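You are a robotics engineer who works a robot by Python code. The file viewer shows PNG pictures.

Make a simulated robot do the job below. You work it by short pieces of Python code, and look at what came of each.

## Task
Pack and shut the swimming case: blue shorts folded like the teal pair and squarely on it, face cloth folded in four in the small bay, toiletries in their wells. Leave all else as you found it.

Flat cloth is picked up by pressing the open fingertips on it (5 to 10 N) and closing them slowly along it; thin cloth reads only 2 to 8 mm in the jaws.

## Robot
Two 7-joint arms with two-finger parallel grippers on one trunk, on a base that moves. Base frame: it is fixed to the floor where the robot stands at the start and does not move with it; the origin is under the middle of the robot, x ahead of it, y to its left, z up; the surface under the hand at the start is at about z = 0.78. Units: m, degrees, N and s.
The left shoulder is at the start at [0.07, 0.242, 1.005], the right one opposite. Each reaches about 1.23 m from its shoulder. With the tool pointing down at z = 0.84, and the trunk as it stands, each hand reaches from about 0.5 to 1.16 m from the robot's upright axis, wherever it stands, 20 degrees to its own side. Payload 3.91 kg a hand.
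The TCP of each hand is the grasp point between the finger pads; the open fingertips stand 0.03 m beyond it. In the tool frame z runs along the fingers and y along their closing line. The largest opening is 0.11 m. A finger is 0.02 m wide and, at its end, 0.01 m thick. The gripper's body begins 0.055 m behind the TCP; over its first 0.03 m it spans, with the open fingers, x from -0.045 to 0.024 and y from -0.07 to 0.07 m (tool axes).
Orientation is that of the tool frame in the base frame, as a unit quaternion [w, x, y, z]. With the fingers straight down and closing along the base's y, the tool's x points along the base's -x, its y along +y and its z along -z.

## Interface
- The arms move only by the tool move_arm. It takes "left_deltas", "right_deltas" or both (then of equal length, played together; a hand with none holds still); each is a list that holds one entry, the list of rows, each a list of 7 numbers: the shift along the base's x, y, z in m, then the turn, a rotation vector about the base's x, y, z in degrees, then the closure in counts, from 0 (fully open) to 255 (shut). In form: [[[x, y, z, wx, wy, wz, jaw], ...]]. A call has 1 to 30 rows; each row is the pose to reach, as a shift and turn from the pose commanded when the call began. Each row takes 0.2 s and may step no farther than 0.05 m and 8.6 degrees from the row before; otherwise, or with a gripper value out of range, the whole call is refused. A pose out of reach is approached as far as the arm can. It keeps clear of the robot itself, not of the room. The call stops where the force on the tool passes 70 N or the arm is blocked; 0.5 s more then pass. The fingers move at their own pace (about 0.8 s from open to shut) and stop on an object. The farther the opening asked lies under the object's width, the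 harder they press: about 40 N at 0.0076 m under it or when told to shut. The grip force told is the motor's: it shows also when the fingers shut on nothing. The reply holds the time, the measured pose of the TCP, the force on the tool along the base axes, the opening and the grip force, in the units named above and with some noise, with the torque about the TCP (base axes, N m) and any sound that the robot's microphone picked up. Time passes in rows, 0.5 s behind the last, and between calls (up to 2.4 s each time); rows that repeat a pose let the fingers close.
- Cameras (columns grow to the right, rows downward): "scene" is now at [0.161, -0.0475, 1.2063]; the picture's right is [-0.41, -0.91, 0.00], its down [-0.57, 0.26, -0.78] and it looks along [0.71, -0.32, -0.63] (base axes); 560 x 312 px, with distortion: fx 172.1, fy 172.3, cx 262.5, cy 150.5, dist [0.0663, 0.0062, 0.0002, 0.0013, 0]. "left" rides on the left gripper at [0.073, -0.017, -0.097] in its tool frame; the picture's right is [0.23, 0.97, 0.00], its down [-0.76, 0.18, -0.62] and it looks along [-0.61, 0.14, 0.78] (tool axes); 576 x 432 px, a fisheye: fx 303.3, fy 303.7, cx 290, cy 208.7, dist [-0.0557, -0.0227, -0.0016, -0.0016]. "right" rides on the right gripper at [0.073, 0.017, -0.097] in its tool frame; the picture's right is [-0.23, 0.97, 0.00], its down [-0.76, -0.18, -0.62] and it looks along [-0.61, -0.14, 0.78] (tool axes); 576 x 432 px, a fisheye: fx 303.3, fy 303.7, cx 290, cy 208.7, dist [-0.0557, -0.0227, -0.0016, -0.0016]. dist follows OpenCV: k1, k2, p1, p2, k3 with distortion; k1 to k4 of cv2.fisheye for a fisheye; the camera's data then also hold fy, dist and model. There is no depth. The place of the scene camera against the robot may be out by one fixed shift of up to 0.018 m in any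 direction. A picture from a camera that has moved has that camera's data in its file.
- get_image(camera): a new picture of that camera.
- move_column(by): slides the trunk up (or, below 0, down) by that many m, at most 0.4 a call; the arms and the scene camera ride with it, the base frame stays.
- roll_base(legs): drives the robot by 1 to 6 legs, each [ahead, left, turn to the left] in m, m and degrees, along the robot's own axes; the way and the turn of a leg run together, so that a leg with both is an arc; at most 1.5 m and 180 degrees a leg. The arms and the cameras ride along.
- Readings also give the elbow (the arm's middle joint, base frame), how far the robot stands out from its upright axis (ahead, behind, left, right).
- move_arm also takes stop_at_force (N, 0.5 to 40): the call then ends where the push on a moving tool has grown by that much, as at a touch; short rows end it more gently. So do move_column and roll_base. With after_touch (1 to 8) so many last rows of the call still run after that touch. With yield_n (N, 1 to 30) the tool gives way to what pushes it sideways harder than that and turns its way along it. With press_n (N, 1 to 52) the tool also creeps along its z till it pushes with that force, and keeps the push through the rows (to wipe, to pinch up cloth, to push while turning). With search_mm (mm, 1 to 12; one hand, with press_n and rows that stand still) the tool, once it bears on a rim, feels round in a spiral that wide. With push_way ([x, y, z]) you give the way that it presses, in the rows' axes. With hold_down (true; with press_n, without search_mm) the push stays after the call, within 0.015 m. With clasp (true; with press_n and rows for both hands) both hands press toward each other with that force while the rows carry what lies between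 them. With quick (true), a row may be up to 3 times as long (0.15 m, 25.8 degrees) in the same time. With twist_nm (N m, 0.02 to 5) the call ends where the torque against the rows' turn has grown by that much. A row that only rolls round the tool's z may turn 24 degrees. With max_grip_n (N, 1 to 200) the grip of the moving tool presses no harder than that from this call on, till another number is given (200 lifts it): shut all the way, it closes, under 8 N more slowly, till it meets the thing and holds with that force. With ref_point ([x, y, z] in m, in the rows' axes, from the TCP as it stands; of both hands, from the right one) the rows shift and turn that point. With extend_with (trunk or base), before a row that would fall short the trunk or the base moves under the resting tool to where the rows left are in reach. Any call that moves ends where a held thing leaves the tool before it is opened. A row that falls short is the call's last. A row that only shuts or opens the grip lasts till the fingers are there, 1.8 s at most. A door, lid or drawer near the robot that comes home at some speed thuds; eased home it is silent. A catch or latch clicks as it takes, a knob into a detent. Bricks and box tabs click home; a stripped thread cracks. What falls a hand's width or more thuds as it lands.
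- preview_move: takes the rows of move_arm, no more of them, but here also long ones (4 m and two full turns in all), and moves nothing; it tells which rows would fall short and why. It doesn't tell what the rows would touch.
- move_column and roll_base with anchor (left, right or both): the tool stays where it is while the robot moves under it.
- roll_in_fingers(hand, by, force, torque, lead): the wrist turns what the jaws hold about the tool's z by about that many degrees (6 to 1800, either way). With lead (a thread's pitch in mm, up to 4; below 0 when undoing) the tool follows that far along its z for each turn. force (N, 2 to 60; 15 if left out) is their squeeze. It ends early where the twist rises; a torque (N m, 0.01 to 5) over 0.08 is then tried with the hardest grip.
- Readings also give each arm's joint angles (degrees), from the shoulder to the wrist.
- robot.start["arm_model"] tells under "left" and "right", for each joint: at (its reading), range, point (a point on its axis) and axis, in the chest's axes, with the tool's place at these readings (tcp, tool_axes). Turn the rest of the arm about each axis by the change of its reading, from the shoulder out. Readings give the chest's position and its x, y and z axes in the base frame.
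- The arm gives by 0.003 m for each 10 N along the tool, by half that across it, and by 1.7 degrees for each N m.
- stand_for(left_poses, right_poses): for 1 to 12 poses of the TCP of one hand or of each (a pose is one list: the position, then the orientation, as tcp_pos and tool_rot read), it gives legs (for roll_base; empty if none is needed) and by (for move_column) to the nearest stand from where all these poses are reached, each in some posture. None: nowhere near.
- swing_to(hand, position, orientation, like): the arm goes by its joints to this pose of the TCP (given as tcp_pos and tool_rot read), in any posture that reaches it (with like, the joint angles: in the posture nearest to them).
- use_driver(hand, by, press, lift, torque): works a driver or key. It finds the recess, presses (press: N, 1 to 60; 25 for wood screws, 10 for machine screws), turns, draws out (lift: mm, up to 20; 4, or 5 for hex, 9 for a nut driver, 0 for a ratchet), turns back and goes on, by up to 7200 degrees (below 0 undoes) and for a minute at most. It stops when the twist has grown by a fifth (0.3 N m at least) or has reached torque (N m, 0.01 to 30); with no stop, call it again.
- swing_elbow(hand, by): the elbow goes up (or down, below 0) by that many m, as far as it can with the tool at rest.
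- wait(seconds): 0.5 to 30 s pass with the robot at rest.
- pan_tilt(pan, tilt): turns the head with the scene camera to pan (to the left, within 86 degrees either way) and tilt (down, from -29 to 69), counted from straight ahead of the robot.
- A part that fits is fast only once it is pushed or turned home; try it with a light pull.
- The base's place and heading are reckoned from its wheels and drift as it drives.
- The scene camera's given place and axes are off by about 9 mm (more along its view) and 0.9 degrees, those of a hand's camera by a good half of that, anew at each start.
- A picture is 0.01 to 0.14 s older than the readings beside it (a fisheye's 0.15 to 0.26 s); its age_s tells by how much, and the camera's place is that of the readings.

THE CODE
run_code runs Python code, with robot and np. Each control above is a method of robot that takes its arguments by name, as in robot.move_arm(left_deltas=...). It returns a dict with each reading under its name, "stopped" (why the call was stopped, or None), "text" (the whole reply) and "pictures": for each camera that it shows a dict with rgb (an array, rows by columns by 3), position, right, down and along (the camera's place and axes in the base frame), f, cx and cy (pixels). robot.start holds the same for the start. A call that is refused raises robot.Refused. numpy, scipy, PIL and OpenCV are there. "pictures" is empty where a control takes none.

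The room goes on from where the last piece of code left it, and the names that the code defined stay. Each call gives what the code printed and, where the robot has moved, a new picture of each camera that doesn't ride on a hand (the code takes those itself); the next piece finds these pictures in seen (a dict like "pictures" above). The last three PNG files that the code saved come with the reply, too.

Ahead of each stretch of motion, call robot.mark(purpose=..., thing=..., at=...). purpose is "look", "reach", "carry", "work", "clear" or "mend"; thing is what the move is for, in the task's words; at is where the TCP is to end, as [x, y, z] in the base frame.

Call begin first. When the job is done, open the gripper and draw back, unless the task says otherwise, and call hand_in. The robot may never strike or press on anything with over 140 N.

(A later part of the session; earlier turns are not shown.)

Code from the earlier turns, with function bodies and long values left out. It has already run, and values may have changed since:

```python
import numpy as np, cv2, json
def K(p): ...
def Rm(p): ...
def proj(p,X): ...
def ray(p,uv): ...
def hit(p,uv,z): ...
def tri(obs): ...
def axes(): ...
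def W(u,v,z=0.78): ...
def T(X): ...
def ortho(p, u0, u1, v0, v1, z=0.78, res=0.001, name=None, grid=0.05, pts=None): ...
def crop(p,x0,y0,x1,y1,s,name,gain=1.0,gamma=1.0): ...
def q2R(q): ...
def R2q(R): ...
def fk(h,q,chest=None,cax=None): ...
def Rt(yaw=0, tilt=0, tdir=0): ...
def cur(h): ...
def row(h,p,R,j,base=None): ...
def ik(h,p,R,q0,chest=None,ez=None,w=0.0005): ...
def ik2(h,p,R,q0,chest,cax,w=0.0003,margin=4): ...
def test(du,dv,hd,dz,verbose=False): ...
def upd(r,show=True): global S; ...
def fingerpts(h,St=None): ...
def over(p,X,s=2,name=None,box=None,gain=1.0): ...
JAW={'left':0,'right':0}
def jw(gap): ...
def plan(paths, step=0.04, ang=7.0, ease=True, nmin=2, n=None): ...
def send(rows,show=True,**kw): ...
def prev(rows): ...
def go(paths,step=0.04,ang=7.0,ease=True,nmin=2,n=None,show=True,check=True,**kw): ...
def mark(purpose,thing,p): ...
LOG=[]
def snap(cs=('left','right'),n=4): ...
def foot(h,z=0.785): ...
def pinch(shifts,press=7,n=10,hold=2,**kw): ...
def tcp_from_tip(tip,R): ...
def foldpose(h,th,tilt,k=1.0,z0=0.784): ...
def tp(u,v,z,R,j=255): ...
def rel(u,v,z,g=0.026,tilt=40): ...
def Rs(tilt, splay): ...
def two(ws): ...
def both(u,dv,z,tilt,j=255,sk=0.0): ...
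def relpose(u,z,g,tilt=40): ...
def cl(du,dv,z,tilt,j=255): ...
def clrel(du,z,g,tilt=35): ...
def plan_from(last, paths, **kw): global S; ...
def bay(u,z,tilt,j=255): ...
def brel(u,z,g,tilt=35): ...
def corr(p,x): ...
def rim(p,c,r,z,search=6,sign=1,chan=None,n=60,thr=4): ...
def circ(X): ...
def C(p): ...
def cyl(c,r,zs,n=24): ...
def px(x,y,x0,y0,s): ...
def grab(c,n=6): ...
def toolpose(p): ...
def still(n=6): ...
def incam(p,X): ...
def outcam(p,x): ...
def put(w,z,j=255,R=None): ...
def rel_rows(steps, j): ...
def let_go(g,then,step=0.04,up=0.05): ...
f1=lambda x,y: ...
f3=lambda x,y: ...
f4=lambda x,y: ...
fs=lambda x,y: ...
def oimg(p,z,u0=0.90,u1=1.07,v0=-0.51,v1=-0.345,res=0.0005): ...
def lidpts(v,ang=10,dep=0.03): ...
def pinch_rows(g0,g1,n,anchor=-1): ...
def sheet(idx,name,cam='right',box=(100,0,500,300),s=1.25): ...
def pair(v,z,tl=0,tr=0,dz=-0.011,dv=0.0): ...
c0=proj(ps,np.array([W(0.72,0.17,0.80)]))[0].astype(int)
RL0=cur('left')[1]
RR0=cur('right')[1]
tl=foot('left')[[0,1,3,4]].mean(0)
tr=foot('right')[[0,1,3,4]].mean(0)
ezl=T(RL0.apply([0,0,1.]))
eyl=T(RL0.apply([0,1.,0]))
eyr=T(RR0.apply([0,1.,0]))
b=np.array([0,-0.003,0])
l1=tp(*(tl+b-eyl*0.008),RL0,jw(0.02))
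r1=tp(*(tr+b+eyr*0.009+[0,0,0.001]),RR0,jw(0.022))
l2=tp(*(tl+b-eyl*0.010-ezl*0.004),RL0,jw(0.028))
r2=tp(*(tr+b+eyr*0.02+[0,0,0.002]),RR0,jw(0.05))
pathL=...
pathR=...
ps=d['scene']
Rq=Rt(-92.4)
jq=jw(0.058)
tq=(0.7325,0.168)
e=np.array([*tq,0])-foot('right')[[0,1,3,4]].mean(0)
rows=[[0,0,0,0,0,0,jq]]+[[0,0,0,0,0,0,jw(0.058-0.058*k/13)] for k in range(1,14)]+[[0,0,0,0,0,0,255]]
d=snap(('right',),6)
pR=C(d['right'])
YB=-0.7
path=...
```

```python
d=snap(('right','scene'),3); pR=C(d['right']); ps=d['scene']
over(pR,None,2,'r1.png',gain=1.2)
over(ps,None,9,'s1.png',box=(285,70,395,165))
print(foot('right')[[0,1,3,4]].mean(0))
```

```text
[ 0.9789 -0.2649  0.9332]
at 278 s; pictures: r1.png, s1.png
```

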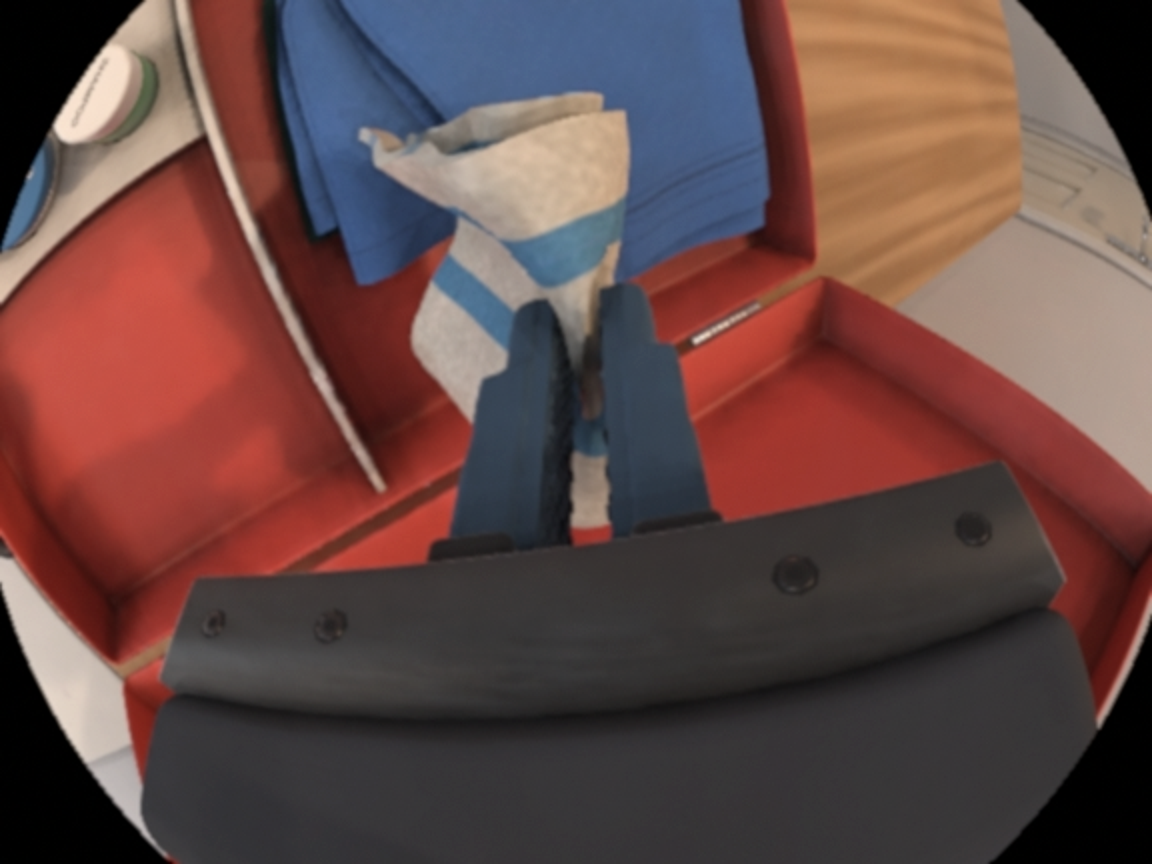

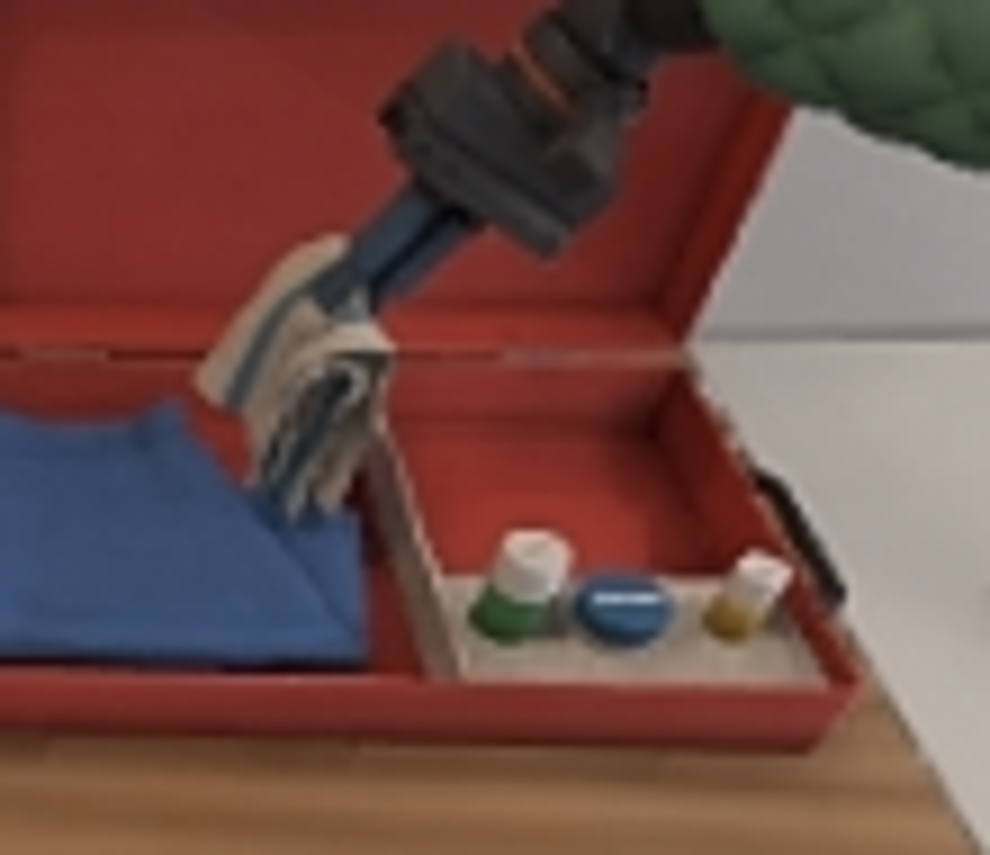

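```python
t0=foot('right')[[0,1,3,4]].mean(0)
for nm,q in [('far lead',(206,172)),('near lead',(181,66))]:
    for z in (0.835,0.845,0.855,0.865): X=T(hit(pR,[q],z)[0]); print(nm,np.round(X,3),round(float(np.linalg.norm(X-t0)),3))
RB=Rt(YB,35,90)
path=[tp(0.98,-0.285,0.905,RB),tp(0.98,-0.325,0.884,RB),tp(0.98,-0.362,0.86,RB),tp(0.98,-0.395,0.835,RB)]
rows=plan({'right':path+[tp(0.98,-0.455,0.803,Rt(YB,30,90))]},step=0.02); print(prev(rows))
# handle height
for i in (39,):
    over(C(LOG[i]['right']),None,2,'r0.png')
```

```text
far lead [ 1.008 -0.293  0.835] 0.106
far lead [ 1.003 -0.294  0.845] 0.096
far lead [ 0.998 -0.296  0.855] 0.086
far lead [ 0.994 -0.297  0.865] 0.077
near lead [ 0.923 -0.282  0.835] 0.114
near lead [ 0.922 -0.283  0.845] 0.106
near lead [ 0.922 -0.285  0.855] 0.099
near lead [ 0.921 -0.287  0.865] 0.092
every row is in reach
at 278 s; pictures: scene, r0.png
```

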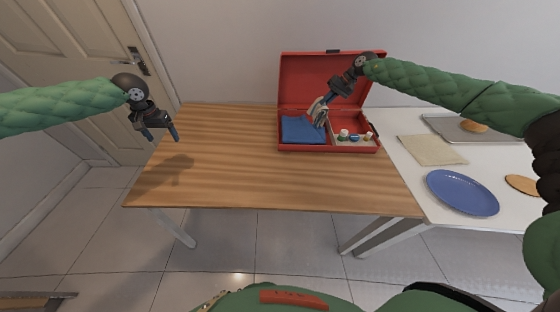

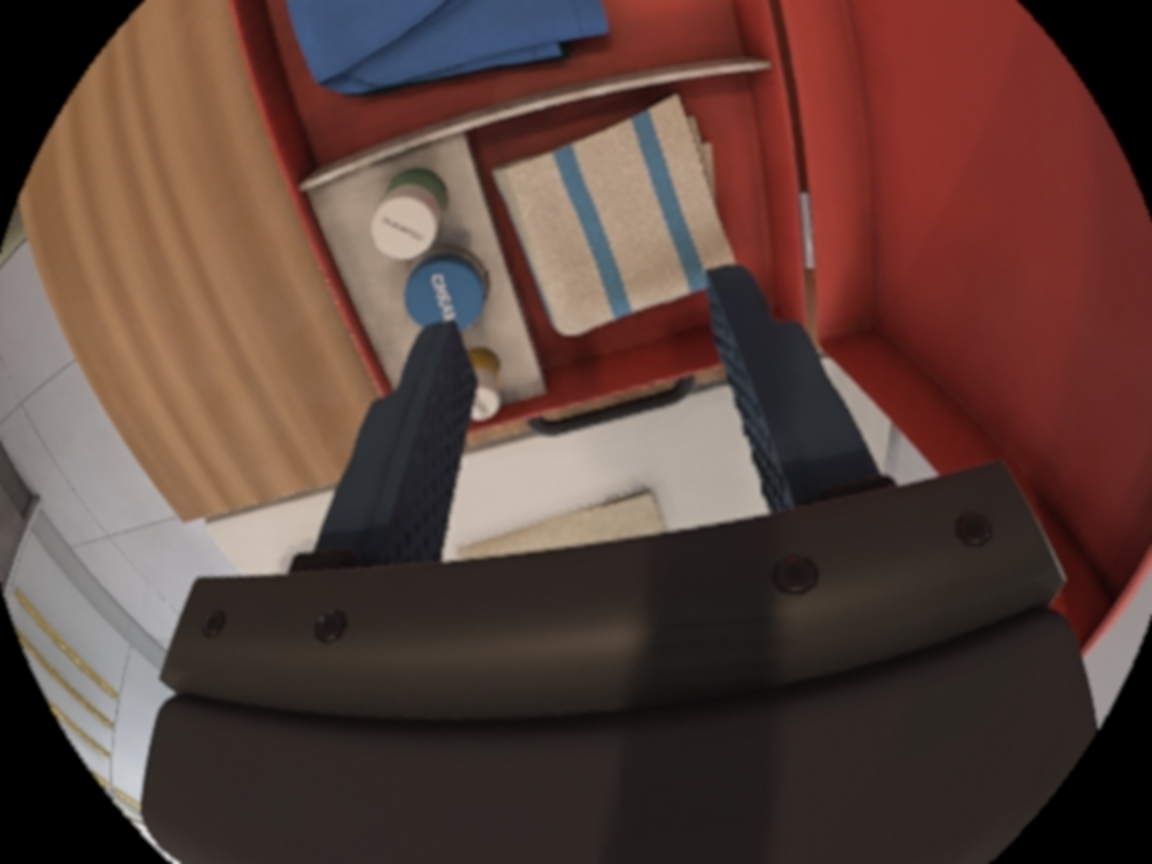

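```python
r=go({'right':path},step=0.014)
d=snap(('right','scene'),3); pR=C(d['right']); ps=d['scene']
over(pR,None,2,'r1.png',gain=1.2)
over(ps,None,9,'s1.png',box=(295,80,405,165))
print(foot('right')[[0,1,3,4]].mean(0))
```

```text
t=281.6 stopped=None
left T=[0.7195 0.4161 0.9611] F=[-0.1, -0.1, -0.5] w=0.0909 g=0.1 elbow=[0.33 0.74 1.19] q=[77.6, 61.5, -85.6, 114.6, 81.5, -85.8, 45.3]
right T=[ 0.9813 -0.4122  0.8586] F=[0.1, -0.6, -0.8] w=0.0088 g=38.5 elbow=[ 0.5  -0.65  1.13] q=[61.5, 61.8, -72.4, 74.3, -65.8, 69.6, -169.6]
right joints allow a turn about the tool's z of: [350.0, 0.0]
[ 0.9812 -0.3951  0.8339]
at 282 s; pictures: scene, r1.png, s1.png
```

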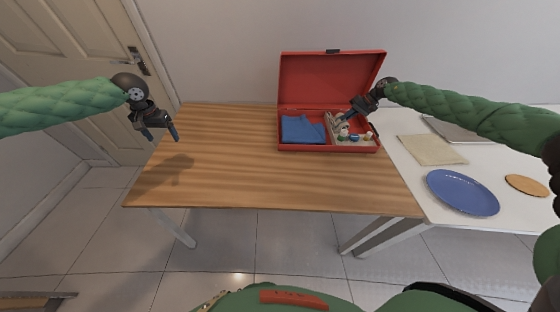

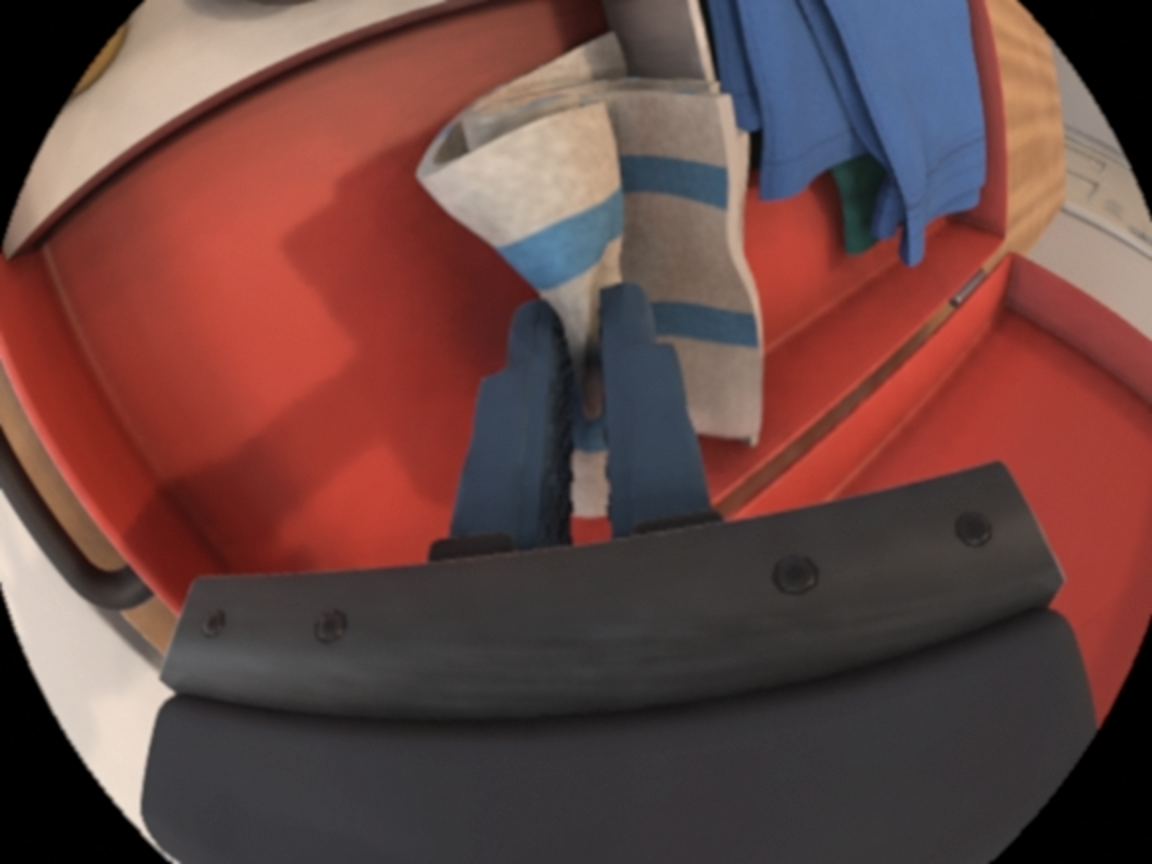

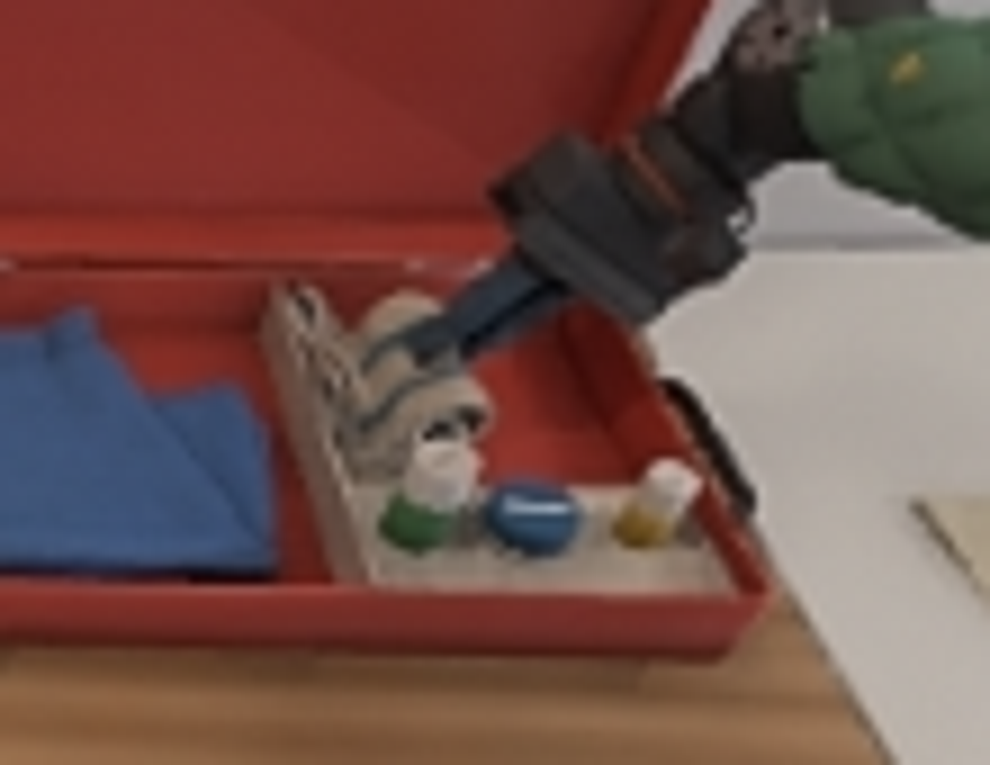

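```python
r=robot.get_image(camera='right'); 
print(r['text'][:900])
print(foot('right')[[0,1,3,4]].mean(0), JAW)
pathF=[tp(0.981,-0.425,0.817,Rt(YB,33,90)),tp(0.981,-0.455,0.804,Rt(YB,30,90))]
rows=plan({'right':pathF},step=0.012); print(len(rows['right']),prev(rows))
pR=C(grab('right',3)); over(pR,None,2,'r1.png',gain=1.2)
```

```text
taken
[ 0.9812 -0.3951  0.8339] {'left': 46, 'right': 255}
7 every row is in reach
at 282 s; pictures: scene, r1.png
```

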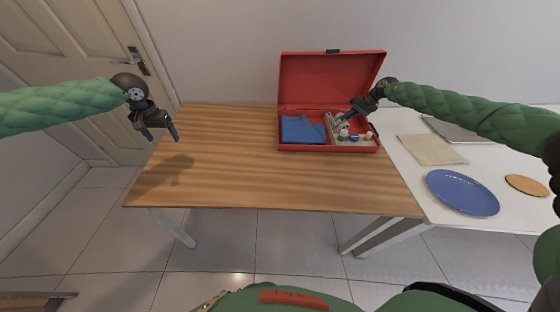

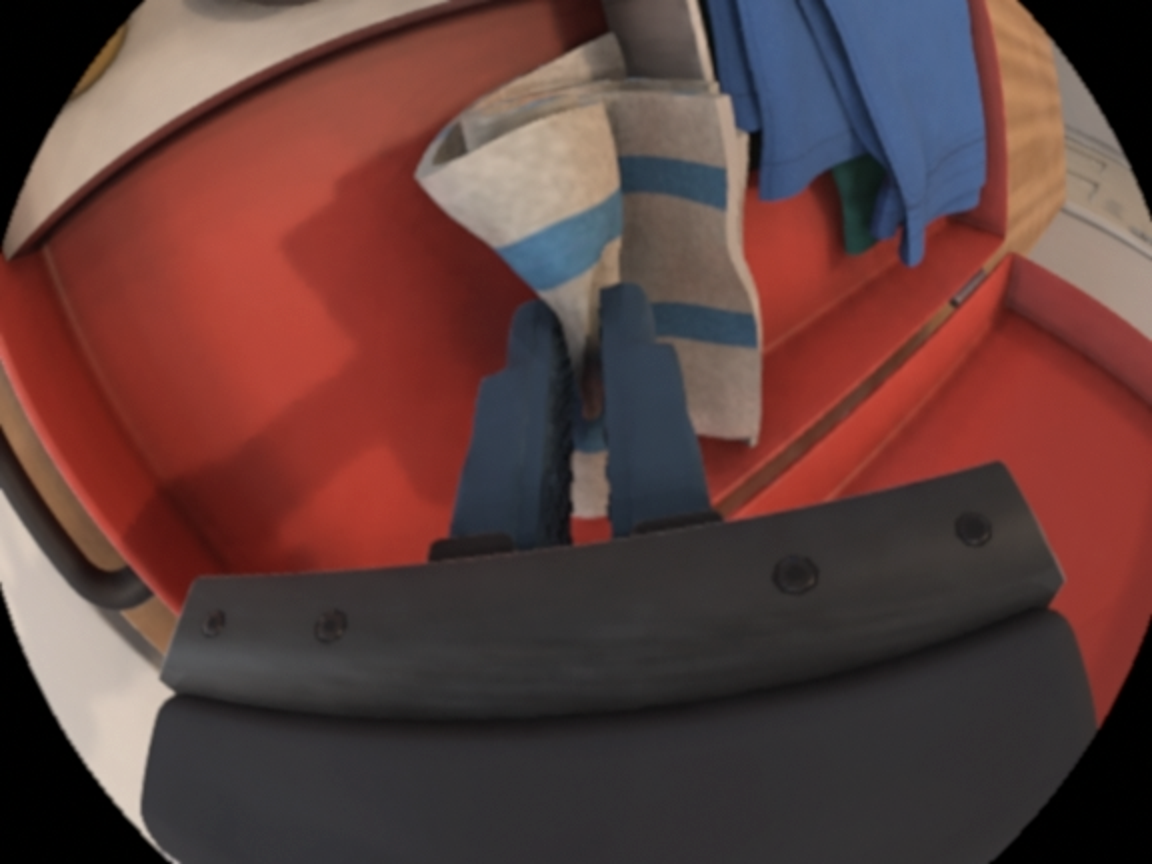

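```python
mark('carry','face cloth',pathF[-1][0])
r=go({'right':pathF},step=0.012,stop_at_force=8)
d=snap(('right','scene'),4); pR=C(d['right']); ps=d['scene']
over(pR,None,2,'r1.png',gain=1.2)
over(ps,None,9,'s1.png',box=(295,80,405,165))
ortho(pR,0.88,1.08,-0.53,-0.32,z=0.795,res=0.00025,name='o1.png',grid=0.02)
print(foot('right'))
print(T(cur('right')[1].apply([0,0,1.])),T(cur('right')[1].apply([0,1.,0])))
```

```text
t=285.1 stopped=None
left T=[0.7196 0.4162 0.9614] F=[-0.4, 0.3, -0.7] w=0.0909 g=0.1 elbow=[0.33 0.74 1.19] q=[77.7, 61.5, -85.5, 114.6, 81.6, -86.0, 45.3]
right T=[ 0.9798 -0.4707  0.8293] F=[0.4, 0.2, 0.8] w=0.0089 g=39.0 elbow=[ 0.48 -0.64  1.08] q=[50.4, 60.1, -55.5, 70.0, -76.9, 76.7, -172.1]
right joints allow a turn about the tool's z of: [350.0, 0.0]
[[ 0.9697 -0.4593  0.8012]
 [ 0.9897 -0.4593  0.8011]
 [ 0.9696 -0.4679  0.7962]
 [ 0.9698 -0.4516  0.8057]
 [ 0.9898 -0.4517  0.8056]
 [ 0.9698 -0.443   0.8108]]
[-0.0036  0.5062 -0.8624] [0.0062 0.8624 0.5062]
at 285 s; pictures: scene, r1.png, s1.png, o1.png
```

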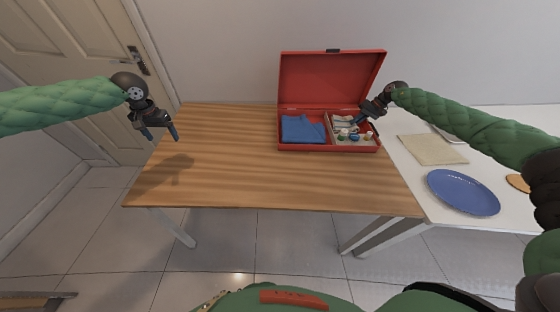

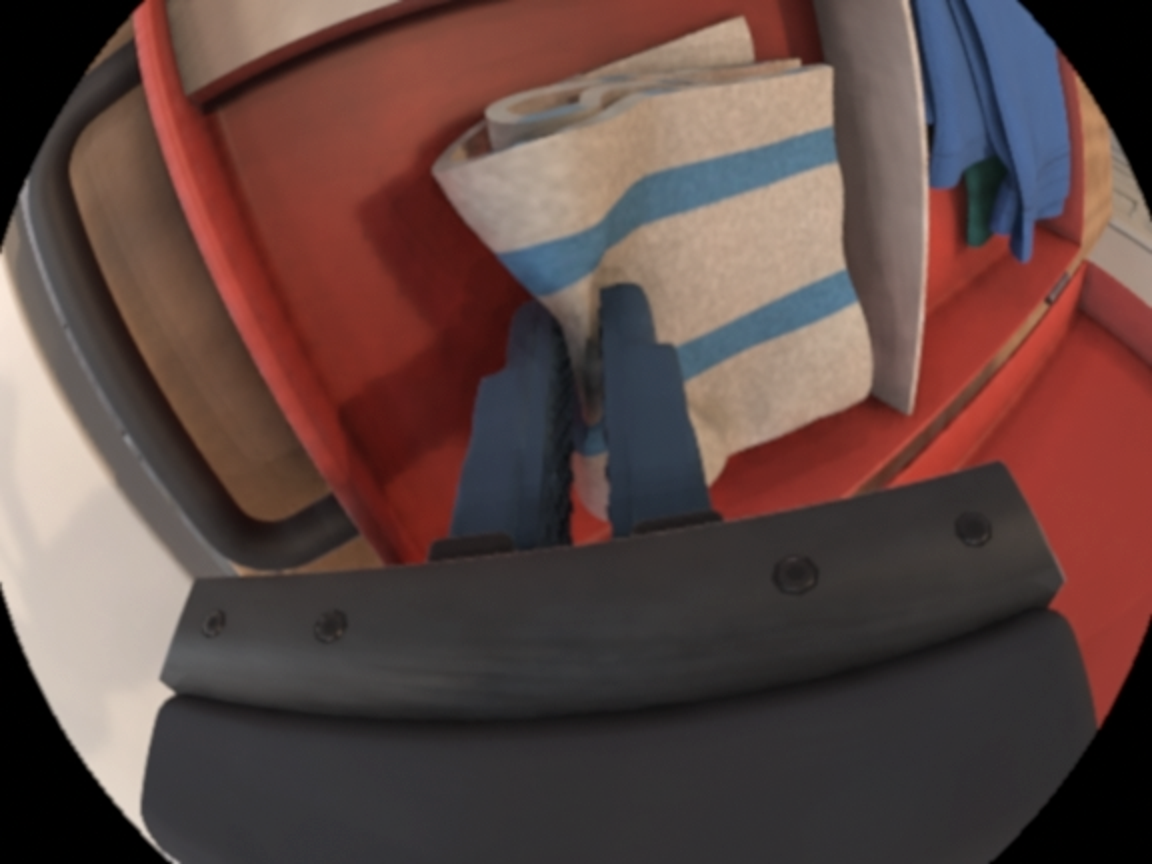

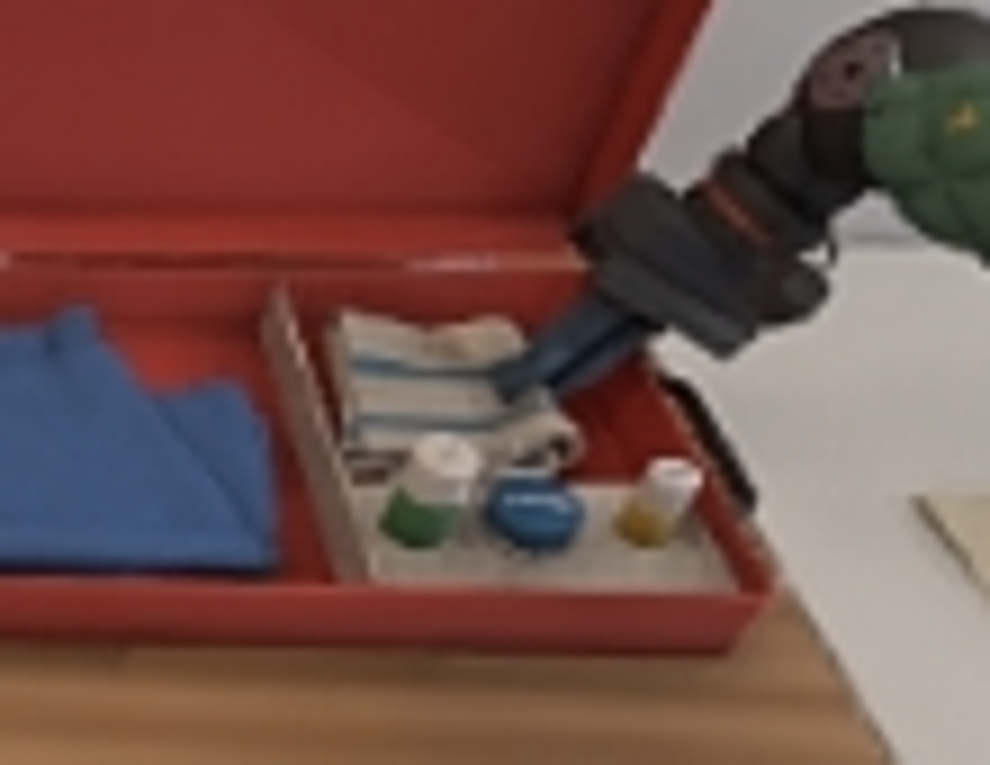

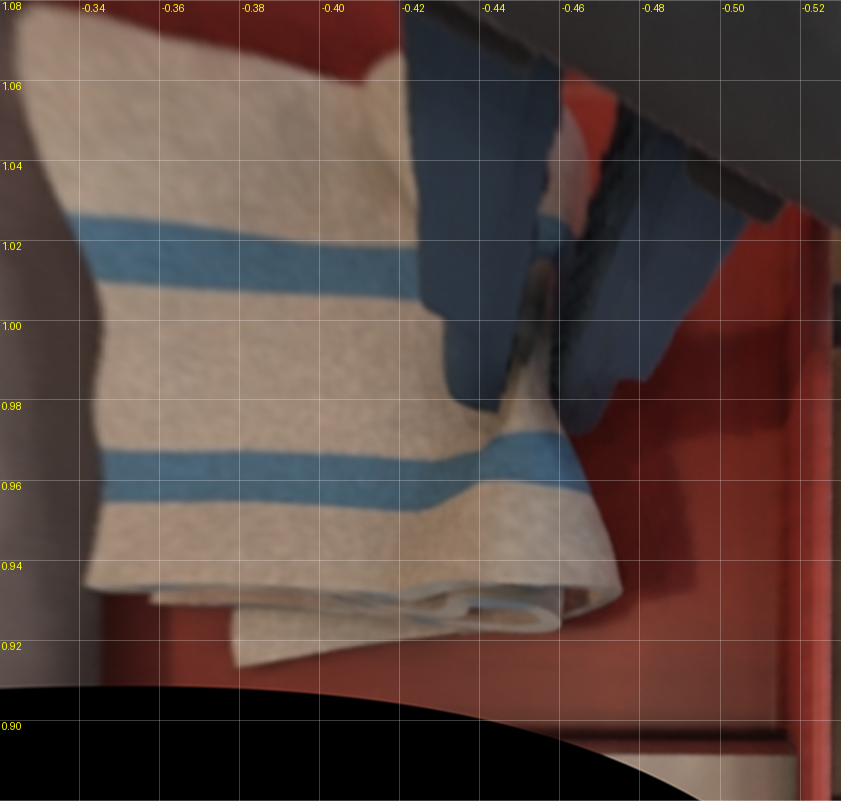

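```python
R0=cur('right')[1]; t0=foot('right')[[0,1,3,4]].mean(0)
ez=T(R0.apply([0,0,1.])); ey=T(R0.apply([0,1.,0]))
g0=0.0089
def rel(g,back,up=0): return tp(*(t0+ey*(g-g0)/2-ez*back+np.array([0,0,up])),R0,jw(g))
endp=tp(0.975,-0.405,0.905,Rt(-45,3,90),jw(0.085))
mark('clear','face cloth',endp[0])
rows=[row('right',*rel(0.018,0)),row('right',*rel(0.028,0)),row('right',*rel(0.036,0.002)),row('right',*rel(0.04,0.012)),row('right',*rel(0.04,0.026)),row('right',*rel(0.04,0.04,0.003))]
last=rel(0.04,0.04,0.003)
```

```text
at 285 s; pictures: none, as the robot has not moved
```

```python
r2=plan_from({'right':last},{'right':[tp(0.978,-0.445,0.885,Rt(-15,18,90),jw(0.06)),endp]},step=0.03)
allr={'right':rows+r2['right']}
t=prev(allr); print(t)
assert 'every row is in reach' in t
r=send(allr)
d=snap(('right','scene'),8); pR=C(d['right']); ps=d['scene']; pQ=pR
over(pR,None,2,'r1.png',gain=1.2)
over(ps,None,14,'s1.png',box=(315,100,385,155))
ortho(pR,0.88,1.08,-0.53,-0.32,z=0.797,res=0.00022,name='o1.png',grid=0.02)
print(T(pR['position']))
```

```text
every row is in reach
t=288.8 stopped=None
left T=[0.7193 0.4165 0.9611] F=[-0.1, -1.1, 0.3] w=0.0909 g=0.0 elbow=[0.33 0.74 1.19] q=[77.7, 61.5, -85.5, 114.7, 81.6, -86.0, 45.3]
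right T=[ 0.975  -0.4066  0.9358] F=[0.3, 0.3, 0.1] w=0.0854 g=0.0 elbow=[ 0.51 -0.64  1.13] q=[62.7, 59.8, -63.1, 85.5, -101.6, 89.7, -104.1]
right joints allow a turn about the tool's z of: [280.0, -60.0]
[ 0.9376 -0.3496  1.0341]
at 289 s; pictures: scene, r1.png, s1.png, o1.png
```

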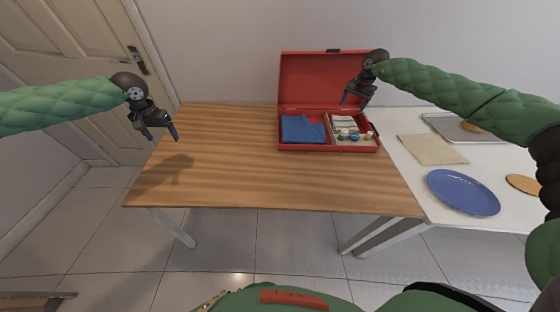

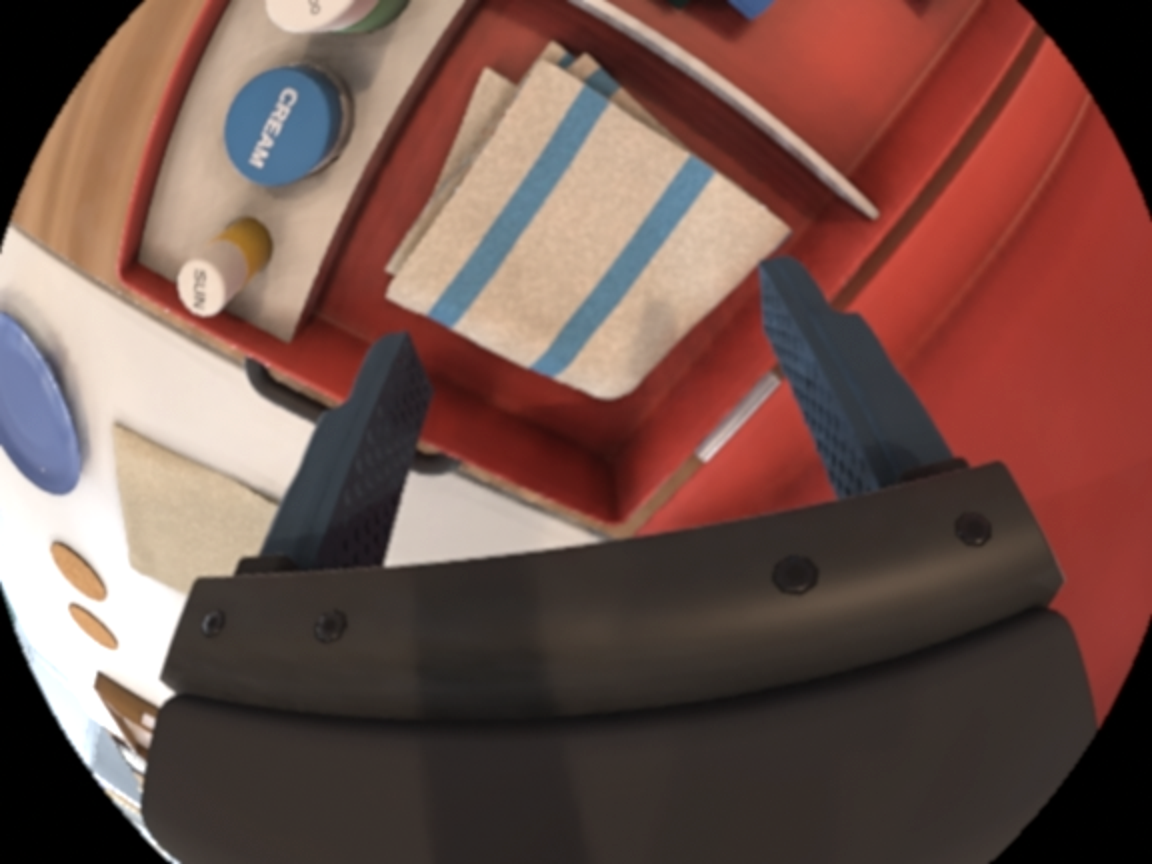

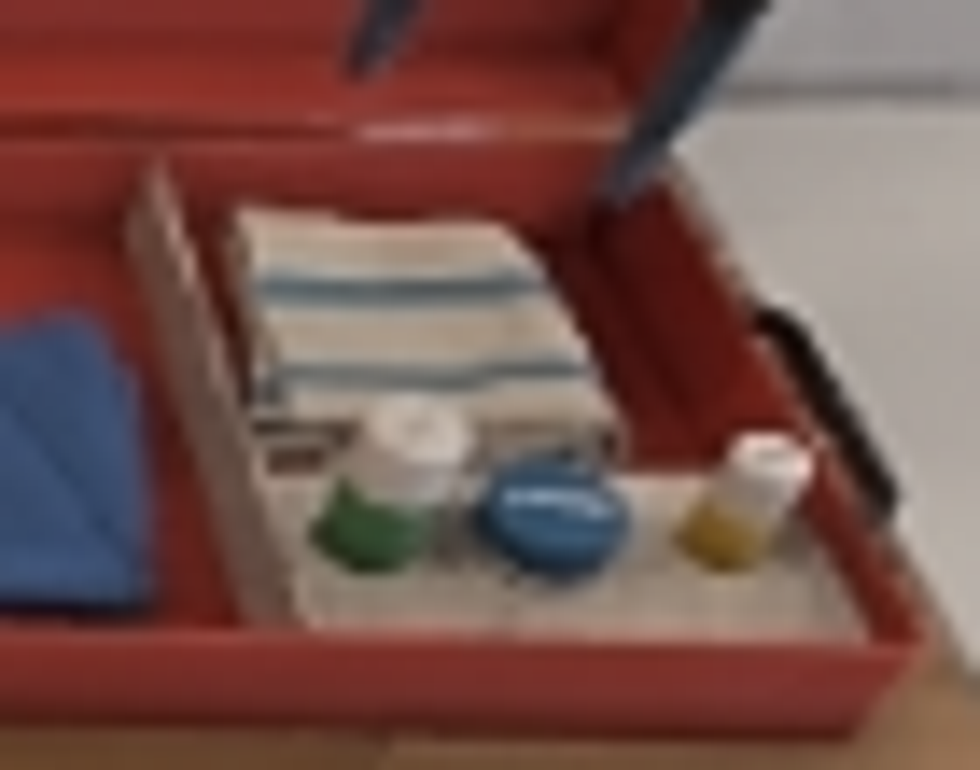

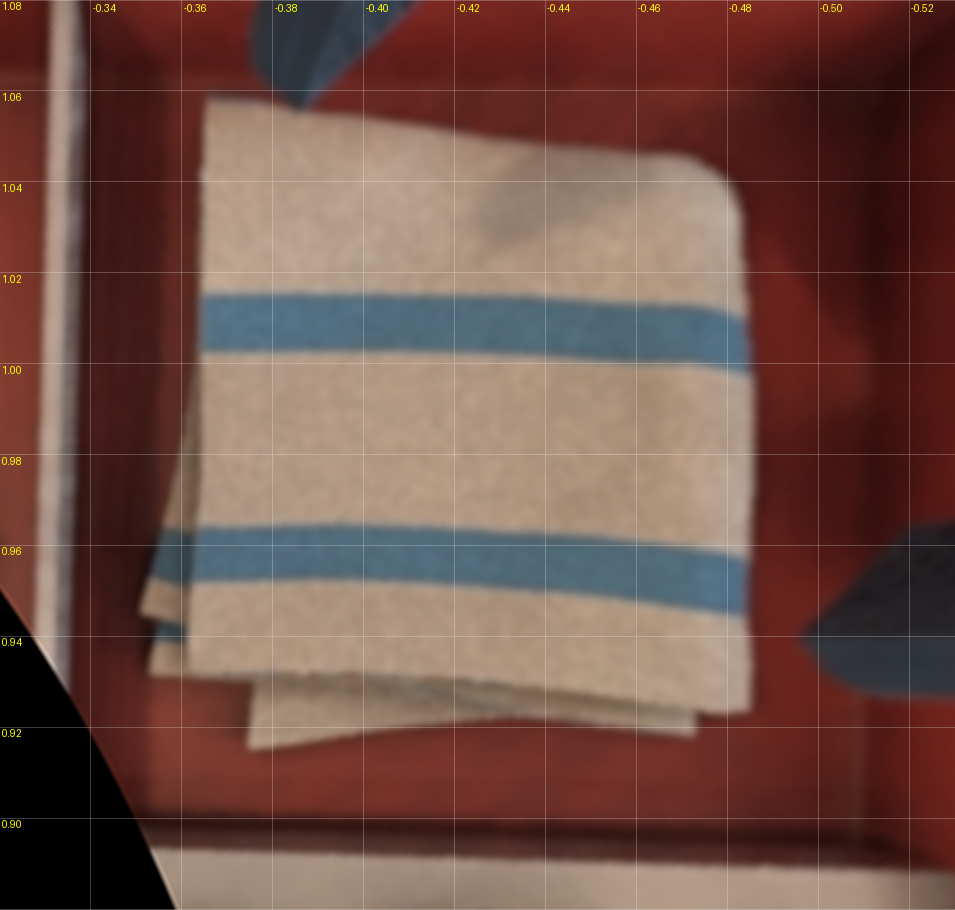

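```python
for i in range(62,len(LOG)):
    s=LOG[i]['S']; print(i,s.get('time_s'),[k for k in LOG[i] if k!='S'],np.round(T(np.array(s['right_tcp_pos'])),3))
pa=C(LOG[[i for i in range(len(LOG)) if abs(LOG[i]['S']['time_s']-218.9)<0.2][0]]['right'])
ib=[i for i in range(len(LOG)) if abs(LOG[i]['S']['time_s']-232.2)<0.2]
pb=C(LOG[ib[-1]]['right'])
print(T(pa['position']),T(pb['position']))
over(pa,None,12,'r1.png',box=(470,0,550,90),gain=1.6)
over(pb,None,14,'r2.png',box=(515,250,576,320),gain=1.6)
over(ps,None,20,'s1.png',box=(315,38,355,62),gain=1.3)
```

```text
62 208.5 ['right'] [ 1.01  -0.361  0.882]
63 212.4 ['right'] [ 1.016 -0.37   0.823]
64 215.2 ['right'] [ 0.997 -0.373  0.825]
65 218.9 ['right', 'scene'] [ 0.964 -0.411  1.206]
66 218.9 ['right', 'scene'] [ 0.964 -0.411  1.206]
67 232.2 ['left', 'right', 'scene'] [0.681 0.018 1.201]
68 232.2 ['left', 'right'] [0.681 0.018 1.201]
69 239.9 ['left', 'right'] [0.681 0.016 1.199]
70 242.5 ['left', 'right'] [0.681 0.016 1.199]
71 247.7 ['left', 'right', 'scene'] [0.619 0.222 1.073]
72 254.8 ['left', 'right', 'scene'] [0.615 0.085 0.91 ]
73 258.5 ['left', 'right', 'scene'] [0.625 0.204 0.829]
74 264.3 ['right', 'scene'] [0.728 0.169 0.898]
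75 270.9 ['right'] [0.734 0.169 0.818]
76 277.1 ['right', 'scene'] [ 0.979 -0.281  0.959]
77 281.6 ['right', 'scene'] [ 0.981 -0.412  0.859]
78 285.1 ['right', 'scene'] [ 0.98  -0.471  0.829]
79 288.8 ['right', 'scene'] [ 0.975 -0.407  0.936]
[ 0.9583 -0.338   1.304 ] [0.6916 0.0908 1.2976]
at 289 s; pictures: r1.png, r2.png, s1.png
```

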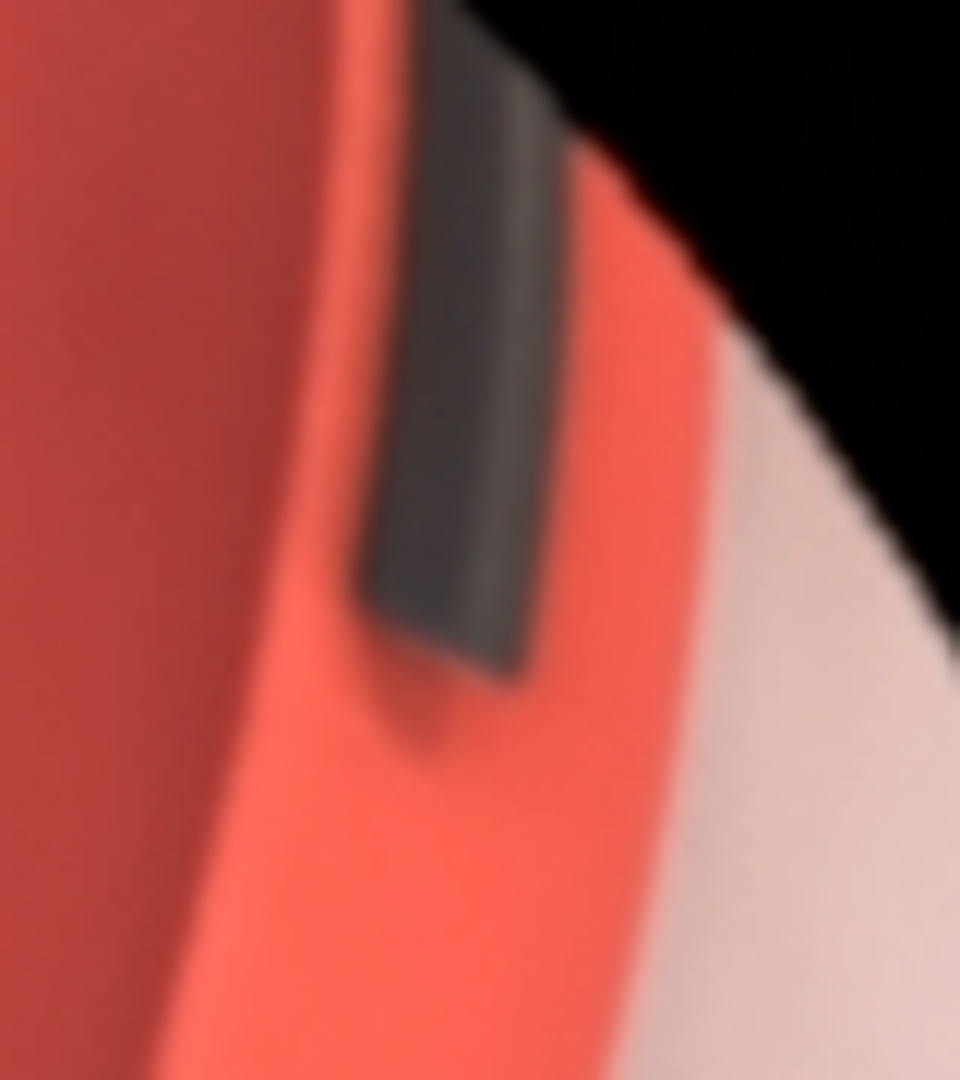

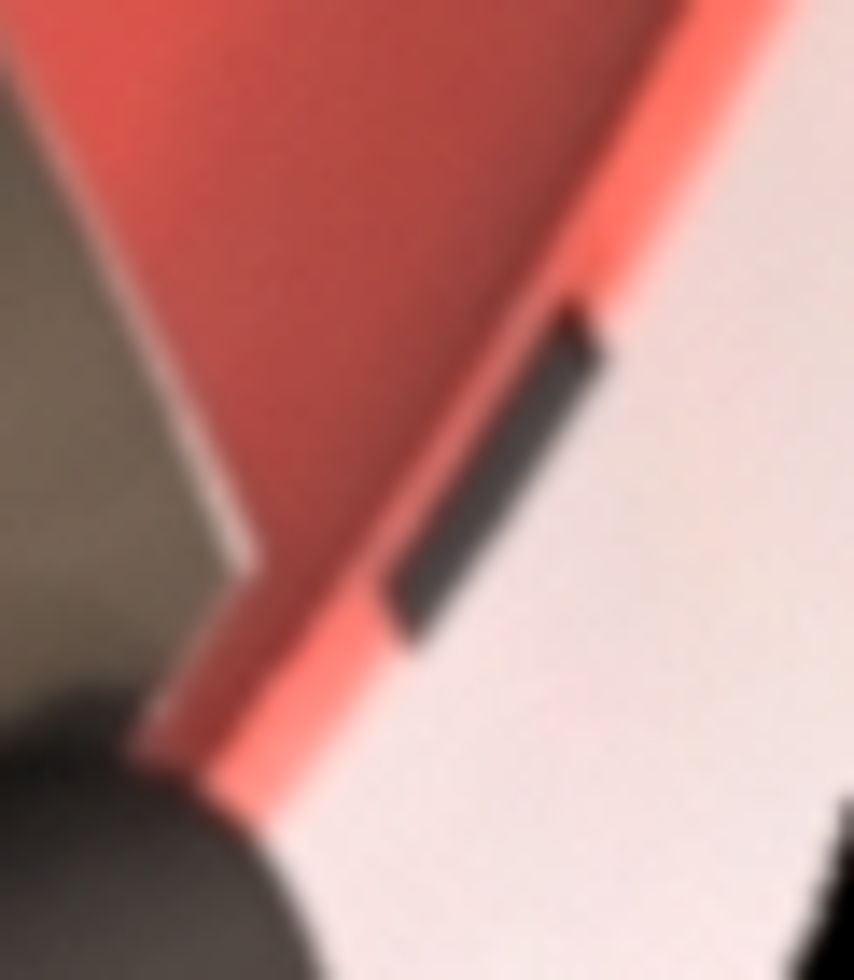

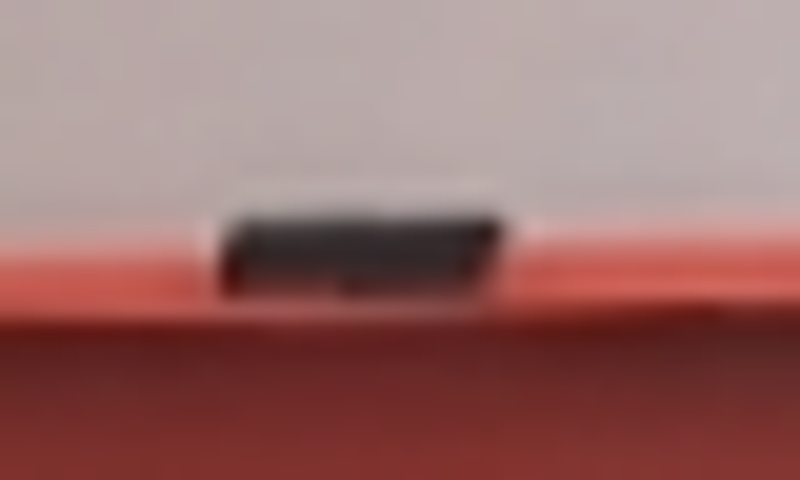

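```python
def t2(nm,obs):
    X,res=tri([(p,(q[0]-.5,q[1]-.5)) for p,q in obs]); print(nm,np.round(T(X),4),res); return T(X)
tb=t2('base near right',[(pa,(499.8,50)),(pb,(542.1,292))])
tf=t2('top far right',[(pa,(513.3,57.3)),(pb,(544.5,296.3))])
t2('top right w/ scene',[(pa,(511,56.4)),(ps,(315+512/20,38+215/20))])
t2('top left w/ scene',[(pb,(558.6,275.4)),(ps,(315+225/20,38+217/20))])
t2('top right b/ scene',[(pb,(544.5,296.3)),(ps,(315+512/20,38+215/20))])
t2('rim right',[(pa,(418,244)),(pb,(529.6,305.7))])
# hinge ends in several pictures
pc=C(LOG[79]['right']); pd=C(LOG[55]['right']); pe=C(LOG[51]['right'])
t2('hinge R left end',[(pc,(775/2,375/2)),(pd,(910/2,297/2)),(pe,(930/2,186/2))])
t2('hinge R right end',[(pc,(701/2,459/2)),(pe,(926/2,305/2))])
pf=C(LOG[76]['right']); pg=C(LOG[77]['right'])
t2('hinge L left end',[(pf,(760/2,305/2)),(pg,(990/2,268/2)),(pb,(995/2,241/2))])
t2('hinge L right end',[(pf,(694/2,341/2)),(pg,(951/2,304/2)),(pb,(989/2,285/2))])
```

```text
base near right [ 1.1106 -0.3175  1.1101] [0.001, 0.001]
top far right [ 1.1151 -0.3184  1.1221] [0.0025, 0.0025]
top right w/ scene [ 1.1119 -0.3116  1.135 ] [0.0092, 0.0092]
top left w/ scene [ 1.0848 -0.2326  1.1422] [0.0078, 0.0078]
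top right b/ scene [ 1.0887 -0.2943  1.1398] [0.0083, 0.0083]
rim right [ 1.1713 -0.5195  1.0618] [0.053, 0.053]
hinge R left end [ 1.0785 -0.4157  0.8301] [0.0008, 0.001, 0.001]
hinge R right end [ 1.0878 -0.476   0.8152] [0.0009, 0.0009]
hinge L left end [ 1.0759 -0.1116  0.8335] [0.0016, 0.0014, 0.0012]
hinge L right end [ 1.0799 -0.1624  0.829 ] [0.0028, 0.0025, 0.0011]
at 289 s; pictures: none, as the robot has not moved
```

```python
VT=-0.286
RLd=lambda t: Rt(-90.7,t,-0.7)
pathA=[tp(0.99,-0.355,1.03,Rt(-68,6,0),jw(0.06)),tp(1.035,-0.305,1.14,Rt(-86,10,0),jw(0.045)),tp(1.112,VT,1.158,RLd(10),jw(0.04))]
# preview the whole arc as well
H=np.array([1.077,0.834]); arc=[]
for a,t in [(-8,10),(10,12),(30,30),(50,50),(70,66),(87,75)]:
    q=H+0.284*np.array([-np.sin(np.radians(a)),np.cos(np.radians(a))]); arc.append(tp(q[0],VT,q[1],RLd(t),jw(0.014)))
rowsAll={'right':[row('right',*w) for w in pathA+arc]}
print(prev(rowsAll))
mark('reach','lid of the swimming case',tp(1.12,VT,1.113,RLd(10))[0])
r=go({'right':pathA},step=0.035)
d=snap(('right','scene'),8); pT=C(d['right']); ps=d['scene']
over(pT,None,2,'r1.png',gain=1.2)
print(T(pT['position']))
over(ps,None,8,'s1.png',box=(260,30,420,175))
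```

```text
right hand would fall short: row 8, 9 (row 8: joint 5 at its end (1 is at the shoulder); short by 0.055 m and 8.0 degrees; another posture of the arm reaches the last pose; with extend_with the robot looks for a place from which the rows are in reach)
t=292.5 stopped=None
left T=[0.7192 0.4167 0.9595] F=[-0.1, -0.6, -0.4] w=0.0909 g=0.0 elbow=[0.33 0.75 1.19] q=[77.7, 61.6, -85.5, 114.9, 81.6, -86.0, 45.4]
right T=[ 1.1066 -0.287   1.1892] F=[-1.0, 0.7, -0.8] w=0.0402 g=0.2 elbow=[ 0.64 -0.51  1.21] q=[82.4, 42.1, -59.8, 70.4, -110.1, 102.5, -59.4]
right joints allow a turn about the tool's z of: [240.0, -110.0]
[ 1.1076 -0.2171  1.2848]
at 293 s; pictures: scene, r1.png, s1.png
```

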